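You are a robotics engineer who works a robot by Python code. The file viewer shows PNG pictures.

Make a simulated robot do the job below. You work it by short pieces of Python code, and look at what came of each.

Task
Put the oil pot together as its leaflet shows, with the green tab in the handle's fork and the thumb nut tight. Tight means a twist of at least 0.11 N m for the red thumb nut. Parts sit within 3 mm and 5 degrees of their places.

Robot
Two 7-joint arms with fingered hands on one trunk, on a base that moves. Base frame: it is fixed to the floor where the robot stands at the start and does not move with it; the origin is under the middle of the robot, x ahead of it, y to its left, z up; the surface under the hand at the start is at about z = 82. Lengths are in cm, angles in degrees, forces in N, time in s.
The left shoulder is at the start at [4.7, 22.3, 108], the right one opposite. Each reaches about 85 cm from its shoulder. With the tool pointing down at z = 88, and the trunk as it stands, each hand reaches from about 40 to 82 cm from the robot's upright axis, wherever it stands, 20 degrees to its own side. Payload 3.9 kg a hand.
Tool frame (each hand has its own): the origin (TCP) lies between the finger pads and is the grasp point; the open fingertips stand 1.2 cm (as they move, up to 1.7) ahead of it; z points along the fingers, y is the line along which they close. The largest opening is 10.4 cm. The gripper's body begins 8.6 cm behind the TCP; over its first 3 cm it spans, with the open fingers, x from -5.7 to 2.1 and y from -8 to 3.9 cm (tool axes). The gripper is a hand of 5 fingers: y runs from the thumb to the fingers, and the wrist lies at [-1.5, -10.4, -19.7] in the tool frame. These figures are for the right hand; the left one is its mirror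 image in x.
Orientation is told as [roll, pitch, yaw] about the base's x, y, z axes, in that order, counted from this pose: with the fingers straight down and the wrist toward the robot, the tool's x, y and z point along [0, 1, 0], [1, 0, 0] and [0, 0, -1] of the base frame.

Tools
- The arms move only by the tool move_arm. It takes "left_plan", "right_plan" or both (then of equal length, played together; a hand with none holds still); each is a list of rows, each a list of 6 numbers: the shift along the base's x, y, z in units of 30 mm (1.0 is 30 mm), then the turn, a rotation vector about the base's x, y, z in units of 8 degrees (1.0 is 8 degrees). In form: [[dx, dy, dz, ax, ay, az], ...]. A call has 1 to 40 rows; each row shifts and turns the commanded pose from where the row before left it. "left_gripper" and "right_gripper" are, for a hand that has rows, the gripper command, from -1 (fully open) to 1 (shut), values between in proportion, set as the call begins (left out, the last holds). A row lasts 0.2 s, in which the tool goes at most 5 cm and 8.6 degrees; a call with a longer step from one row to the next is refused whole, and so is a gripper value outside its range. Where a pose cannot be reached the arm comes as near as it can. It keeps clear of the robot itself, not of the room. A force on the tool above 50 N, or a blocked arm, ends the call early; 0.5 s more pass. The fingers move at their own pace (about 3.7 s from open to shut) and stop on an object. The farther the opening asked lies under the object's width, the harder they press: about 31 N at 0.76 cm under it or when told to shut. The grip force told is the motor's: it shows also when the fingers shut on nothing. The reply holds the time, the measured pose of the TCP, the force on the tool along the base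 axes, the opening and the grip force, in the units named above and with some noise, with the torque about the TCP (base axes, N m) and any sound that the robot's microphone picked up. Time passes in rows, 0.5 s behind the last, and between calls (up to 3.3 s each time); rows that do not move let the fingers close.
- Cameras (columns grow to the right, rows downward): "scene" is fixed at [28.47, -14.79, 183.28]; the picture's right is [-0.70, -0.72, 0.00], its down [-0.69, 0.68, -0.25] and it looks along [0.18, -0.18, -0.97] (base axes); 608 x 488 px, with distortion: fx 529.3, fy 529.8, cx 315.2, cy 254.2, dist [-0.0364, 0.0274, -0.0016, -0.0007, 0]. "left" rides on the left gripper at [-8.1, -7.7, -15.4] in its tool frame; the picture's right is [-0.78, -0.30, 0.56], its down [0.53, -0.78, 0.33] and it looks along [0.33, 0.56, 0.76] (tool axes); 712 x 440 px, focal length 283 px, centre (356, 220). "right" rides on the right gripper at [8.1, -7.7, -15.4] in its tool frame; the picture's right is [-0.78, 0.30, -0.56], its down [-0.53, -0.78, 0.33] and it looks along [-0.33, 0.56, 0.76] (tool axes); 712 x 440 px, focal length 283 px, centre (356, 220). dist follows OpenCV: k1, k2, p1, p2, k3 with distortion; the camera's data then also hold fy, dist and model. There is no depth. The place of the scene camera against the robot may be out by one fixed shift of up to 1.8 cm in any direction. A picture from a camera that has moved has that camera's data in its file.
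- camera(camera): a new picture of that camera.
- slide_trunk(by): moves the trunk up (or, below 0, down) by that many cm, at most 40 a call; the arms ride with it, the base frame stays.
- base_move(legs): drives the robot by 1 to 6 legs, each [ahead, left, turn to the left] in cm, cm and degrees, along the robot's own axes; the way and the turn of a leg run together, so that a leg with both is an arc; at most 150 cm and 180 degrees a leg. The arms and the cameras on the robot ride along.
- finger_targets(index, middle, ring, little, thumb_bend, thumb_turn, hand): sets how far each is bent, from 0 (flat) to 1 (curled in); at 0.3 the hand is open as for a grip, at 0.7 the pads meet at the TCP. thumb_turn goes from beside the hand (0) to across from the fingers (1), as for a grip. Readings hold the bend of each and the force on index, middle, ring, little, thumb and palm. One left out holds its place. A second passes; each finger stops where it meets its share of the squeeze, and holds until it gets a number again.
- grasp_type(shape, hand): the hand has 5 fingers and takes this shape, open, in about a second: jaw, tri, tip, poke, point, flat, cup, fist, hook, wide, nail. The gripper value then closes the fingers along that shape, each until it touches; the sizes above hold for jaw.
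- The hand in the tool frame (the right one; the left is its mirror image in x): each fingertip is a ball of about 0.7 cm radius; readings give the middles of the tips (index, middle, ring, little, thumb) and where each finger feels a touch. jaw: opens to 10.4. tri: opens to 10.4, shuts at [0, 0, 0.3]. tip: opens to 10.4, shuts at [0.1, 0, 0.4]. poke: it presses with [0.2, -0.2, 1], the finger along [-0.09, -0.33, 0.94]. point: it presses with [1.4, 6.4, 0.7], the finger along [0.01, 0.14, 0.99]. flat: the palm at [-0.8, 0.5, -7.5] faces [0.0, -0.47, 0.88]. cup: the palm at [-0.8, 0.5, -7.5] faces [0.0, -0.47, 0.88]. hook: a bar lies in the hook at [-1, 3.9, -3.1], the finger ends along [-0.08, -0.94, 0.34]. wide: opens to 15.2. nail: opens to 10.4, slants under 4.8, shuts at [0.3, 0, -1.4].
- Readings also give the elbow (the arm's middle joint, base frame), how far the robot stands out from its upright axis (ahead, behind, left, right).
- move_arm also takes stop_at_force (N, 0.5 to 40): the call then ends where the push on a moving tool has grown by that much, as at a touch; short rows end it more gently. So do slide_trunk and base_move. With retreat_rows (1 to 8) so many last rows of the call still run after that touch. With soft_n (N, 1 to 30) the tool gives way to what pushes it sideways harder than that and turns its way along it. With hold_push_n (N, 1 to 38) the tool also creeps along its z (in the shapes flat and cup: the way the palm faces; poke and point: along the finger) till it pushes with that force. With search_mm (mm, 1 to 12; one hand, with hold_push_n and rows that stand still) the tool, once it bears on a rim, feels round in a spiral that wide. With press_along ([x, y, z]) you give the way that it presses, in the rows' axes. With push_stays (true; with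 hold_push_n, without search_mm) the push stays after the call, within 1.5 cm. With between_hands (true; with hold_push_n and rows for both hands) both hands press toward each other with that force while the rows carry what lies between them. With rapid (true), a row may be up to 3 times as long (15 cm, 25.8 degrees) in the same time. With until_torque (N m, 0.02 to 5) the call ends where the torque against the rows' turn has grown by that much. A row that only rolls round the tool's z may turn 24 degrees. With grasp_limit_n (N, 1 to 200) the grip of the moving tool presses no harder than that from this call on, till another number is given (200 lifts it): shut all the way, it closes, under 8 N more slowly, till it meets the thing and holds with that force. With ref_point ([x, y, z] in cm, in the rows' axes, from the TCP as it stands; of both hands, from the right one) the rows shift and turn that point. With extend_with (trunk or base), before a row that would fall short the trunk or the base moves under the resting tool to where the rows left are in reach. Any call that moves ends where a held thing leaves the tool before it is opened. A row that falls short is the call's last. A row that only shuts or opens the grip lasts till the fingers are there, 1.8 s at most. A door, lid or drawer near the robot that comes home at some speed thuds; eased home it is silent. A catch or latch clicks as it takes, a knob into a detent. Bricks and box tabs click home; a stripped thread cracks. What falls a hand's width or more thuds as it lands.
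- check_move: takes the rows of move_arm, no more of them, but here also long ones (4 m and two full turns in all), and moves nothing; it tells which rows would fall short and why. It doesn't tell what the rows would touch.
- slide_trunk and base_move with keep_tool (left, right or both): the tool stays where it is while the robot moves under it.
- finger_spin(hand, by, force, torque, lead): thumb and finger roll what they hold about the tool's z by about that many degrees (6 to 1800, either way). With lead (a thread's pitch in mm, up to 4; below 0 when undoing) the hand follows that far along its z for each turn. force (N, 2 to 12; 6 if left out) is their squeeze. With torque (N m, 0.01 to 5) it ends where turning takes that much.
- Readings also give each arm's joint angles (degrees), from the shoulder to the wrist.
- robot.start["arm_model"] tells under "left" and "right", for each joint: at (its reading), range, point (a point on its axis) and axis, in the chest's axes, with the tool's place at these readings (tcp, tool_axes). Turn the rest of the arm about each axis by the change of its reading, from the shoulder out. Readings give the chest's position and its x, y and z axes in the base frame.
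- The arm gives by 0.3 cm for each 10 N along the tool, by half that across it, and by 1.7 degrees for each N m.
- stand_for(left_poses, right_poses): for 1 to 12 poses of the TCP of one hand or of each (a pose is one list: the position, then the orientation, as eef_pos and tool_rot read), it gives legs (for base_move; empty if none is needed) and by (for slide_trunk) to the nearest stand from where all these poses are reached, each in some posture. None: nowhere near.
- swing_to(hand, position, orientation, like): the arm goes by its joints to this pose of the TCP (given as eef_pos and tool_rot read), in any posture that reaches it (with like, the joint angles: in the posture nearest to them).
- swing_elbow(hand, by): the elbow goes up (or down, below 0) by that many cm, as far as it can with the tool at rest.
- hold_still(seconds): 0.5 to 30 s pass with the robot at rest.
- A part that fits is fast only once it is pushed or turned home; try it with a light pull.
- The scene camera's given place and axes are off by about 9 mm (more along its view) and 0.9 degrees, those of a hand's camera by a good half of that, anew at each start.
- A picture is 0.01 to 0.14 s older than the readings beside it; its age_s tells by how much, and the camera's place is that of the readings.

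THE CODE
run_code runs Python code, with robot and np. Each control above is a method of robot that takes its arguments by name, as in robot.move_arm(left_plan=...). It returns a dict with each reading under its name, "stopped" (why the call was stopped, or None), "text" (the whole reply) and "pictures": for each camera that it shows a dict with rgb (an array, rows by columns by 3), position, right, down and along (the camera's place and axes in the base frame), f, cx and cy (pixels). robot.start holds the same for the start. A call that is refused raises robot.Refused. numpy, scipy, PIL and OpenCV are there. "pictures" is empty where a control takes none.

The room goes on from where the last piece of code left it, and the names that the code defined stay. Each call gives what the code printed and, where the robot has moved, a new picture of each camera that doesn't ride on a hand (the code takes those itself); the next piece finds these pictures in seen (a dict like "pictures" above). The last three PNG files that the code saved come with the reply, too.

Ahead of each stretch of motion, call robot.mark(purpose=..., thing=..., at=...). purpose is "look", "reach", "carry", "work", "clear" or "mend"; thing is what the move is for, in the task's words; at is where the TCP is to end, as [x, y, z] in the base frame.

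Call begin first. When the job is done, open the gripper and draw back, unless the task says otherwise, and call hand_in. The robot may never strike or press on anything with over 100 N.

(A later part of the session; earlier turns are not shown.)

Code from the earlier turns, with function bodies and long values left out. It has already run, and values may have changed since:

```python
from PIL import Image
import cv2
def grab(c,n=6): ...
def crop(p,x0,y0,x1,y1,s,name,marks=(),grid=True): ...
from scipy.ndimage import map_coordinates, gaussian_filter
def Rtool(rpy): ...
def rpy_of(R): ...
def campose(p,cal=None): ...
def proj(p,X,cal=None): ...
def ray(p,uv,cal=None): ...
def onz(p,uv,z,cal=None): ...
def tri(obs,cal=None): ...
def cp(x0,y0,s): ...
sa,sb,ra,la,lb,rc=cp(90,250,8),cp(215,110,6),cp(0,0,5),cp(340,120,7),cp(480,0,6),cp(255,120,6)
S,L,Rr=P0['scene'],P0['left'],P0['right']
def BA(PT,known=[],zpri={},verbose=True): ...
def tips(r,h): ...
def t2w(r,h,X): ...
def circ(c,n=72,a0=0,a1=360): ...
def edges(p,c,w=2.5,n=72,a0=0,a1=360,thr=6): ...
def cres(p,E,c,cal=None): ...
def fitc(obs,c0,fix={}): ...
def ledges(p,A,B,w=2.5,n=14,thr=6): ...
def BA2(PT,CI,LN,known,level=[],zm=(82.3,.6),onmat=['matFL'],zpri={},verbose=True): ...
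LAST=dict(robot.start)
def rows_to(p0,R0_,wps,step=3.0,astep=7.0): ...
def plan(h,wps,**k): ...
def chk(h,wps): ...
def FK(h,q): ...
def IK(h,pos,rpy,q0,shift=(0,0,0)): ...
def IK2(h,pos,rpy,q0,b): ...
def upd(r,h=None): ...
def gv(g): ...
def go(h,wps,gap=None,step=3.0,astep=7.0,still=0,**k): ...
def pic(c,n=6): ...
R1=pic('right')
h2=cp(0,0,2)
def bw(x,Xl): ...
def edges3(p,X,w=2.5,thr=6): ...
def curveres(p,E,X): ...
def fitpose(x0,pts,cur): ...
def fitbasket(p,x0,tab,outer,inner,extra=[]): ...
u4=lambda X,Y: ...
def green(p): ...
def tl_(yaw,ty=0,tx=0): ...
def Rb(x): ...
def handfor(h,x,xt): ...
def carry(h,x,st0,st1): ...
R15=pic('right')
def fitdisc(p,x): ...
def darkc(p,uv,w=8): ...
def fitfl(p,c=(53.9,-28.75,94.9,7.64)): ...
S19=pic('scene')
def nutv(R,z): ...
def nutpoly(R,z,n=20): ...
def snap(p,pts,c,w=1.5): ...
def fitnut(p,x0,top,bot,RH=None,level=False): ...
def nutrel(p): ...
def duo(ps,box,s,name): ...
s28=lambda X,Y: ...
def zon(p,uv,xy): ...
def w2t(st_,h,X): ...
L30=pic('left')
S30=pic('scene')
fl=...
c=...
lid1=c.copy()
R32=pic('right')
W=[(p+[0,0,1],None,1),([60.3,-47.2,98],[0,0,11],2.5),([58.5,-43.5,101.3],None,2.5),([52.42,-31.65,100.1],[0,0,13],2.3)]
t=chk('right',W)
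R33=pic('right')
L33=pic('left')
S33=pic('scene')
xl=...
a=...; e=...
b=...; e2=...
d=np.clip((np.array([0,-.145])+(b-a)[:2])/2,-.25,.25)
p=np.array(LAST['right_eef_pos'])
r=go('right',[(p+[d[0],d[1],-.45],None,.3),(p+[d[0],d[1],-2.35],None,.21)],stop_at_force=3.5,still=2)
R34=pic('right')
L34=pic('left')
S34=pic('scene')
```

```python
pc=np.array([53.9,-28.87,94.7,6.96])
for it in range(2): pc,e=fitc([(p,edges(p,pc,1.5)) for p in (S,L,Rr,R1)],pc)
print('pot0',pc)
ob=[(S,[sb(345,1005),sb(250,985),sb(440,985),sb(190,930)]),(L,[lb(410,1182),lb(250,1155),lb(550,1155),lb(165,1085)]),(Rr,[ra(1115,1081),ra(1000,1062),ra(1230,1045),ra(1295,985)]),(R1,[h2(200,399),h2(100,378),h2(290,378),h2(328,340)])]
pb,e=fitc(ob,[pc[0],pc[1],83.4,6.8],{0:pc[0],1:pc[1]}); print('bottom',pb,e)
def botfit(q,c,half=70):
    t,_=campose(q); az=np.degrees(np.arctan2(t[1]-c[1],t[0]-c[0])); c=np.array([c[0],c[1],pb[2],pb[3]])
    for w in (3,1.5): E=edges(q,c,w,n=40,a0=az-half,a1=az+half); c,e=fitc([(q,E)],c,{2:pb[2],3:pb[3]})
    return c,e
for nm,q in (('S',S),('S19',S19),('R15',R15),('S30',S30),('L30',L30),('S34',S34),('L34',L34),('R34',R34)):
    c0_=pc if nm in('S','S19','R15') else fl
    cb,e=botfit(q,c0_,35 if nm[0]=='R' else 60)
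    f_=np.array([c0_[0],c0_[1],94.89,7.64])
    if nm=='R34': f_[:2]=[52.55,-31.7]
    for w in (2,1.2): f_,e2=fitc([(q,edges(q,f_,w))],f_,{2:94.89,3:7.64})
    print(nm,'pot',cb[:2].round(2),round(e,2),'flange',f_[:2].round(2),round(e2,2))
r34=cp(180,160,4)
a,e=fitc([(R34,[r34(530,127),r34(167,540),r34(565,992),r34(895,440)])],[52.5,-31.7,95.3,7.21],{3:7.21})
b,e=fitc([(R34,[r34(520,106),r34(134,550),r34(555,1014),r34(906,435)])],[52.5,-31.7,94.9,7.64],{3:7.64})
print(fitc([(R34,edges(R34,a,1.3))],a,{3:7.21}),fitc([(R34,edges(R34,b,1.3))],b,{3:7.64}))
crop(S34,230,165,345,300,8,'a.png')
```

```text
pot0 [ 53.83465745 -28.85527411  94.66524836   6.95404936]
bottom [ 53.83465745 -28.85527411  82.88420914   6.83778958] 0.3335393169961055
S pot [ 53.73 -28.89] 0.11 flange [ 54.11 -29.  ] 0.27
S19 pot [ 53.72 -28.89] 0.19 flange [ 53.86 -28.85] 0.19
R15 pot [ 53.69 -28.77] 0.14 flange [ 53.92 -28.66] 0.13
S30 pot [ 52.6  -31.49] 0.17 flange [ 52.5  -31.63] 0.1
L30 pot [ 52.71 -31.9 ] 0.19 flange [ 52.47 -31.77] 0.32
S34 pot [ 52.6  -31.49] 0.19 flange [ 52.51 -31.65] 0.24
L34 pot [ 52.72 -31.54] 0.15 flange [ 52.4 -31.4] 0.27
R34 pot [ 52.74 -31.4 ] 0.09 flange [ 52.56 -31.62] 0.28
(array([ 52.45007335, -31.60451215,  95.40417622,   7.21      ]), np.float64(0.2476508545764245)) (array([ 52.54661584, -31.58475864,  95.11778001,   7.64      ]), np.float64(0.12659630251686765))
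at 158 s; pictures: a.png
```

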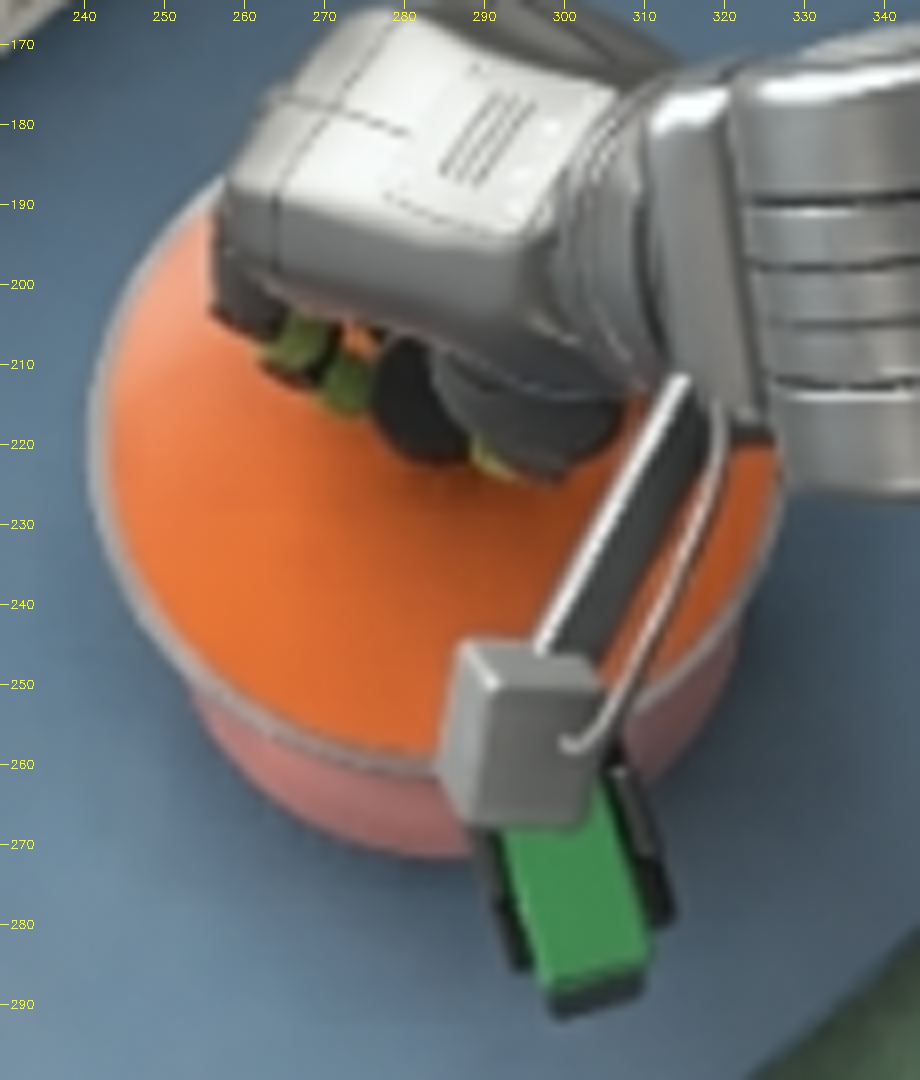

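```python
def cedge(p,c,fn,w=2,n=72,a0=0,a1=360):
    im=fn(p['rgb'].astype(float)); U=proj(p,circ(c,n,a0,a1)); U2=proj(p,circ([c[0],c[1],c[2],c[3]+.1],n,a0,a1)); N=U2-U; N/=np.linalg.norm(N,axis=1)[:,None]
    out=[]; s=np.arange(-w-.5,w+.501,.05)
    for u,nn in zip(U,N):
        q=u+s[:,None]*nn; pr=map_coordinates(im,[q[:,1],q[:,0]],order=1); g=gaussian_filter(pr[:-20]-pr[20:],5); i=g.argmax()
        if 1<i<len(g)-2 and g[i]>8: out.append(u+s[i+10]*nn)
    return np.array(out)
red=lambda a:a[...,0]-a[...,2]
def cf(p,c,fn,fix,**k):
    c=np.array(c,float)
    for w in (2.5,1.5): c,e=fitc([(p,cedge(p,c,fn,w,**k))],c,fix)
    return c,round(e,2)
rim,e=cf(S,[53.84,-28.87,94.65,6.95],red,{2:94.65},a0=-125,a1=70); print('rim',rim,e)
rin,e=cf(S,[53.84,-28.87,94.65,6.62],lambda a:a[...,1]-a[...,0],{2:94.65}); print('rim inner',rin,e)
bo,e=cf(S,[53.8,-28.87,83.3,6.85],red,{2:83.3,3:6.87},a0=70,a1=165); print('bottom0',bo,e)
for q in (S30,S34):
    E=np.vstack([cedge(q,[52.6,-31.45,83.3,6.87],red,2,30,65,150),cedge(q,[52.6,-31.45,83.3,6.87],red,2,10,195,220)])
    b1,e=fitc([(q,E)],[52.6,-31.45,83.3,6.87],{2:83.3,3:6.87})
    f1,e2=cf(q,[52.5,-31.64,94.89,7.64],lambda a:a[...,0],{2:94.89},a0=-60 if q is S30 else -10,a1=70) if q is S34 else fitc([(q,edges(q,[52.5,-31.64,94.89,7.64],1.2))],[52.5,-31.64,94.89,7.64],{2:94.89})
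    print('bottom',b1,e,'flange',f1,e2,'basket-pot',f1[:2]-(b1[:2]-bo[:2]+rin[:2]))
print('lid',cf(S34,[52.45,-31.65,95.15,7.21],red,{2:95.15,3:7.21},a0=10,a1=230))
```

```text
rim [ 53.77910188 -28.98688753  94.65         7.08577252] 0.06
rim inner [ 53.76013673 -28.97513668  94.65         6.59131029] 0.1
bottom0 [ 53.72896495 -28.82303105  83.3          6.87      ] 0.1
bottom [ 52.52388476 -31.45453326  83.3          6.87      ] 0.2823161644020038 flange [ 52.50485001 -31.6353817   94.89         7.61440632] 0.07665994144790525 basket-pot [-0.05020653 -0.02874281]
bottom [ 52.52859164 -31.44823879  83.3          6.87      ] 0.21841471925681152 flange [ 52.34017768 -31.73811923  94.89         7.78778727] 0.11 basket-pot [-0.21958574 -0.13777481]
lid (array([ 52.47048278, -31.68092838,  95.15      ,   7.21      ]), np.float64(0.11))
at 158 s; pictures: none, as the robot has not moved
```

```python
r=upd(robot.move_arm(right_plan=[[.12/3,.06/3,-.06/3,0,0,0]]),'right')
robot.mark(purpose='clear',thing='lid',at=[50,-46,108])
p=np.array(LAST['right_eef_pos'])
W=[(p+[0,0,3],None,1.5),(p+[-.5,-4,7.5],[0,0,12]),([50,-46,108],[0,0,10])]
t=chk('right',W); assert t.startswith('every'),t
r=upd(robot.move_arm(right_plan=[[0]*6]*3+plan('right',W),right_gripper=gv(6.5)))
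R35=pic('right');L35=pic('left');S35=pic('scene',10)
print('lid',cf(S35,[52.5,-31.65,95.15,7.21],red,{2:95.15}))
b=np.array([52.5,-31.64,94.89,7.64]); print('flange',fitc([(S35,edges(S35,b,.9))],b,{2:94.89}))
E=np.vstack([cedge(S35,[52.6,-31.45,83.3,6.87],red,2,30,65,150),cedge(S35,[52.6,-31.45,83.3,6.87],red,2,10,195,220)])
b1,e=fitc([(S35,E)],[52.6,-31.45,83.3,6.87],{2:83.3,3:6.87}); print('pot axis',b1[:2]-bo[:2]+rin[:2])
xl=np.array([52.5,-31.6,95.15,0,0,0])
for w in (3,2): xl,e=fitpose(xl,[],[(q,[0,0,0,7.21],cedge(q,[*xl[:3],7.21],red,w)) for q in (R35,L35,S35)]); xl[5]=0
print(xl.round(2),e)
duo([S,S35],(0,0,608,488),1.5,'a.png'); crop(S35,230,165,345,300,7,'b.png')
Image.fromarray(np.hstack([cv2.resize(R35['rgb'][60:280,0:260],None,fx=4,fy=4,interpolation=cv2.INTER_CUBIC),cv2.resize(L35['rgb'][0:220,330:530],None,fx=4,fy=4,interpolation=cv2.INTER_CUBIC)])).save('c.png')
```

```text
right t 159.0 pos [52.67, -31.55, 98.19] rot [0.1, -0.3, 13.1] F [-0.1, -0.7, 0.5] T [-0.03, -0.01, -0.01] gap 1.86 grip 18.0 ff [7.8, 9.9, 0.0, 0.0, 17.4, 0.0]
{'right_touch': [[0.67, 1.18, 0.35], [-0.8, 1.26, 0.32], None, None, [0.01, -1.53, 0.32]], "right joints allow a turn about the tool's z of": [320.0, -30.0]}
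left t 163.1 pos [49.8, -5.9, 105.01] rot [0.0, -0.1, -60.3] F [0.2, 0.3, 0.3] T [0.04, 0.02, -0.01] gap 4.27 grip 0.2 ff [0.0, 0.0, 0.0, 0.0, 0.0, 0.0]
right t 163.1 pos [50.0, -46.27, 107.86] rot [0.2, 0.2, 10.3] F [0.1, -0.8, -0.3] T [0.02, 0.01, 0.0] gap 6.57 grip 0.1 ff [0.0, 0.0, 0.1, 0.0, 0.0, 0.0]
{"right joints allow a turn about the tool's z of": [140.0, -10.0]}
lid (array([ 52.56352754, -31.60852367,  95.15      ,   7.23023318]), np.float64(0.07))
flange (array([ 52.49974271, -31.60766876,  94.89      ,   7.59124069]), np.float64(0.06492548166492601))
pot axis [ 52.53930803 -31.61038154]
[ 52.47 -31.58  95.19  -0.36  -0.32   0.  ] 0.23260903918165107
at 163 s; pictures: scene, a.png, b.png, c.png
```

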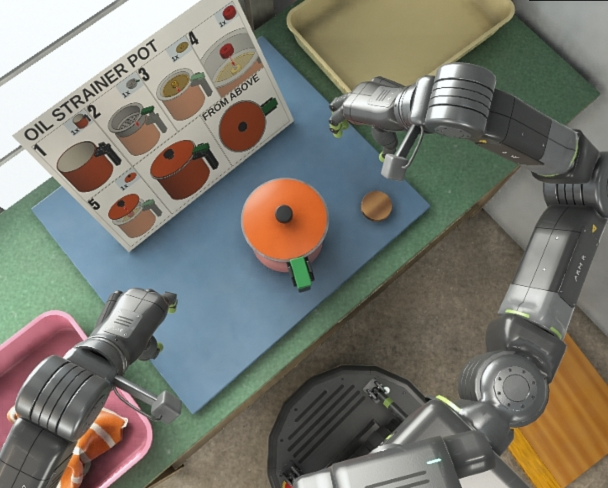

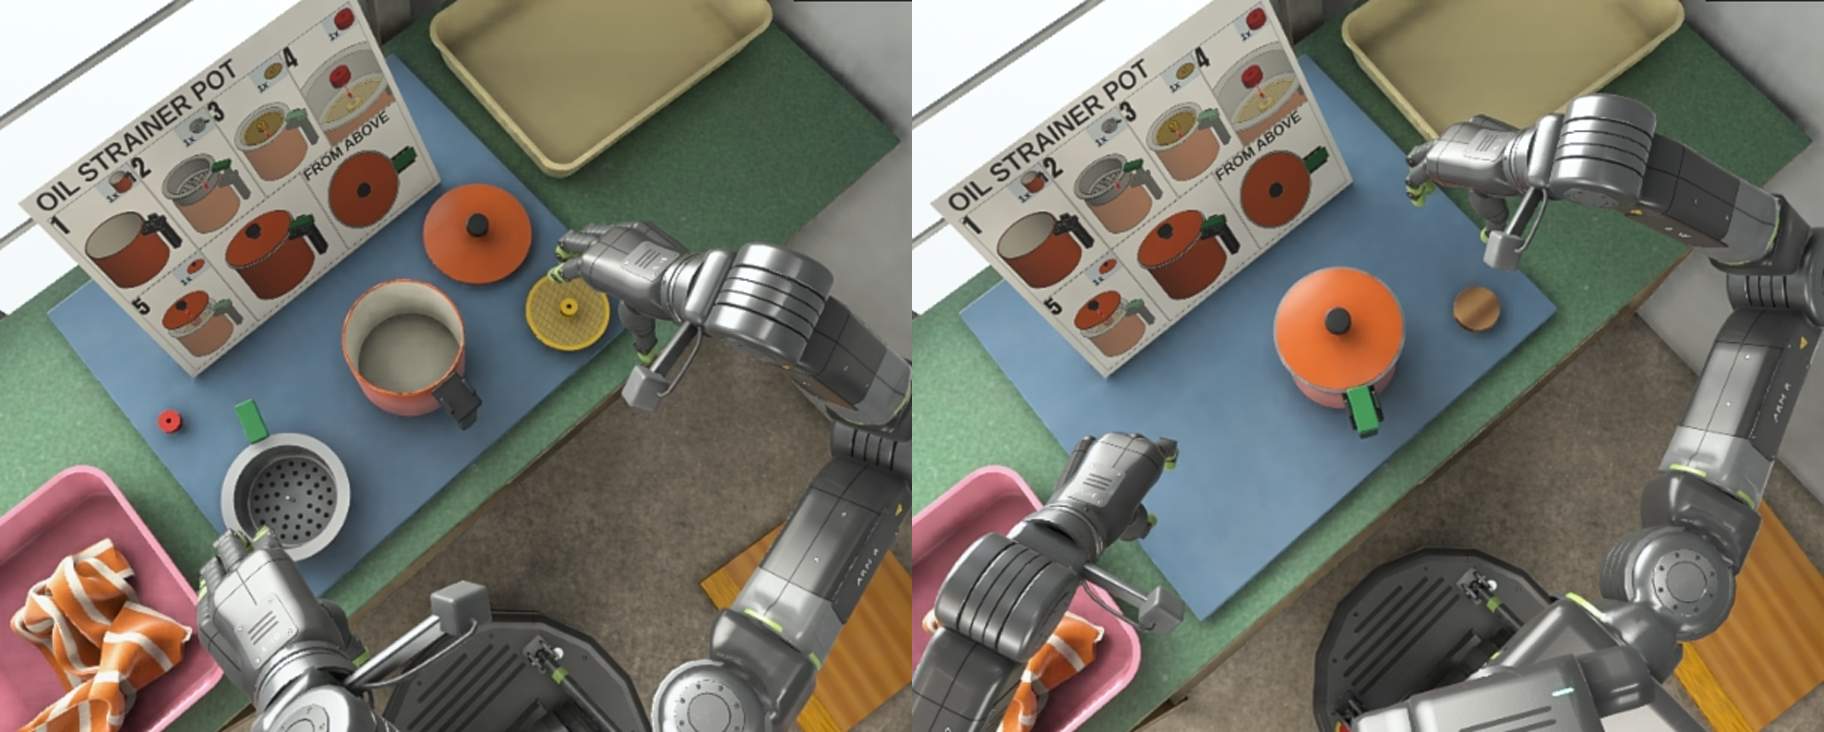

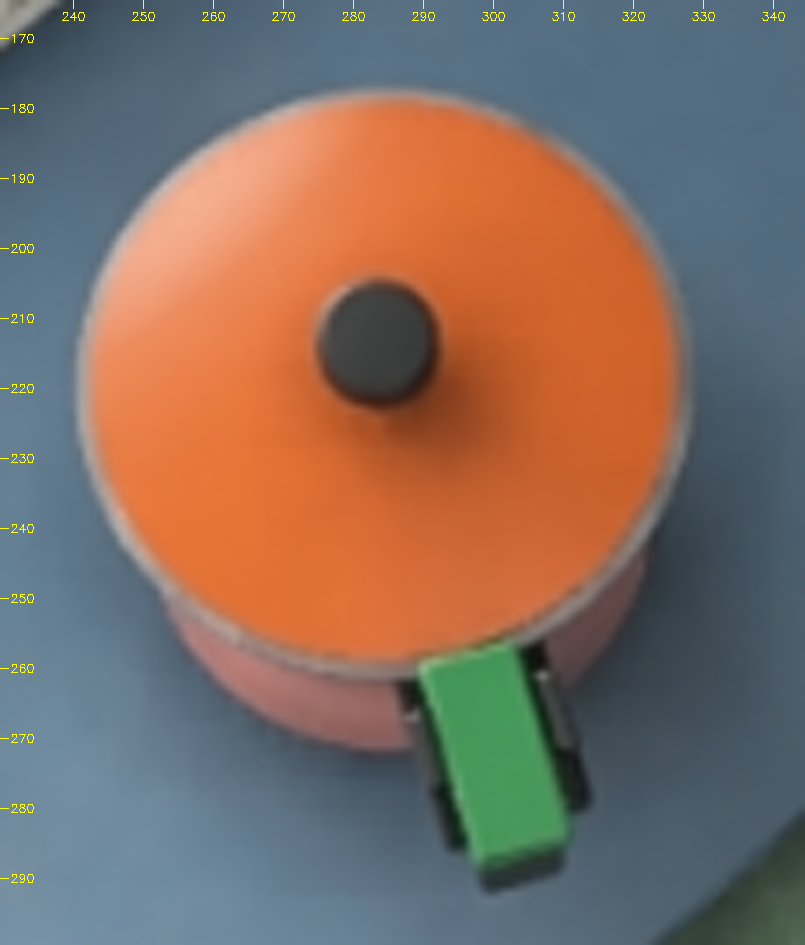

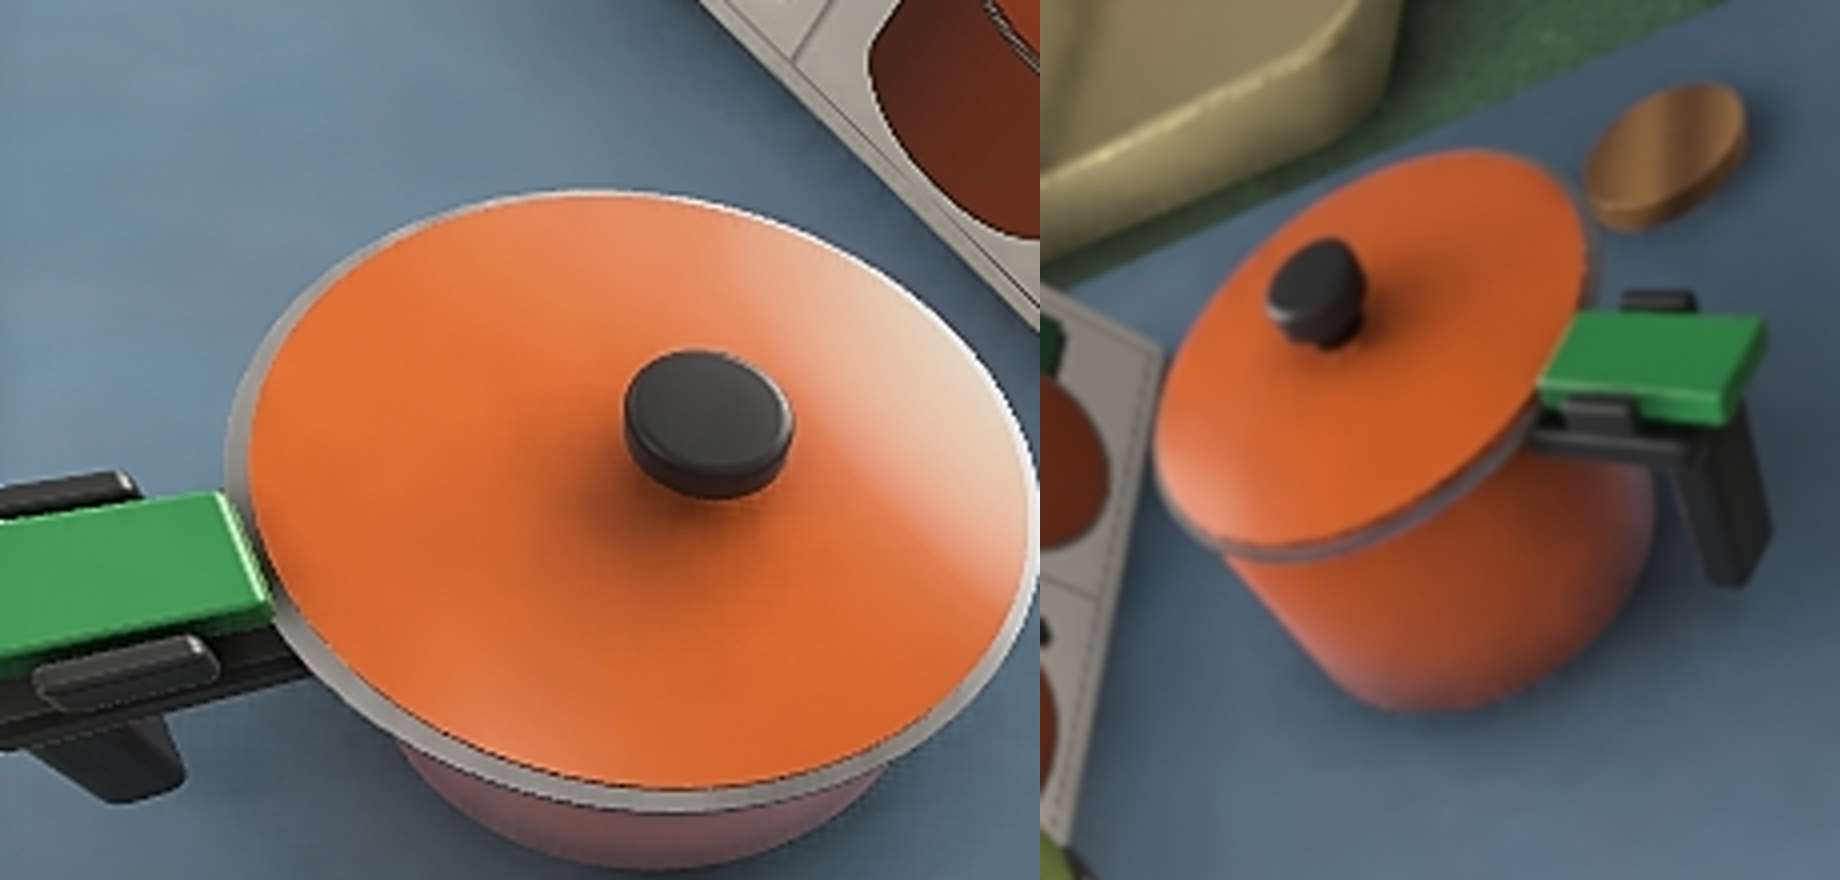

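Request:
hand_in()

```text
Handed in.
```

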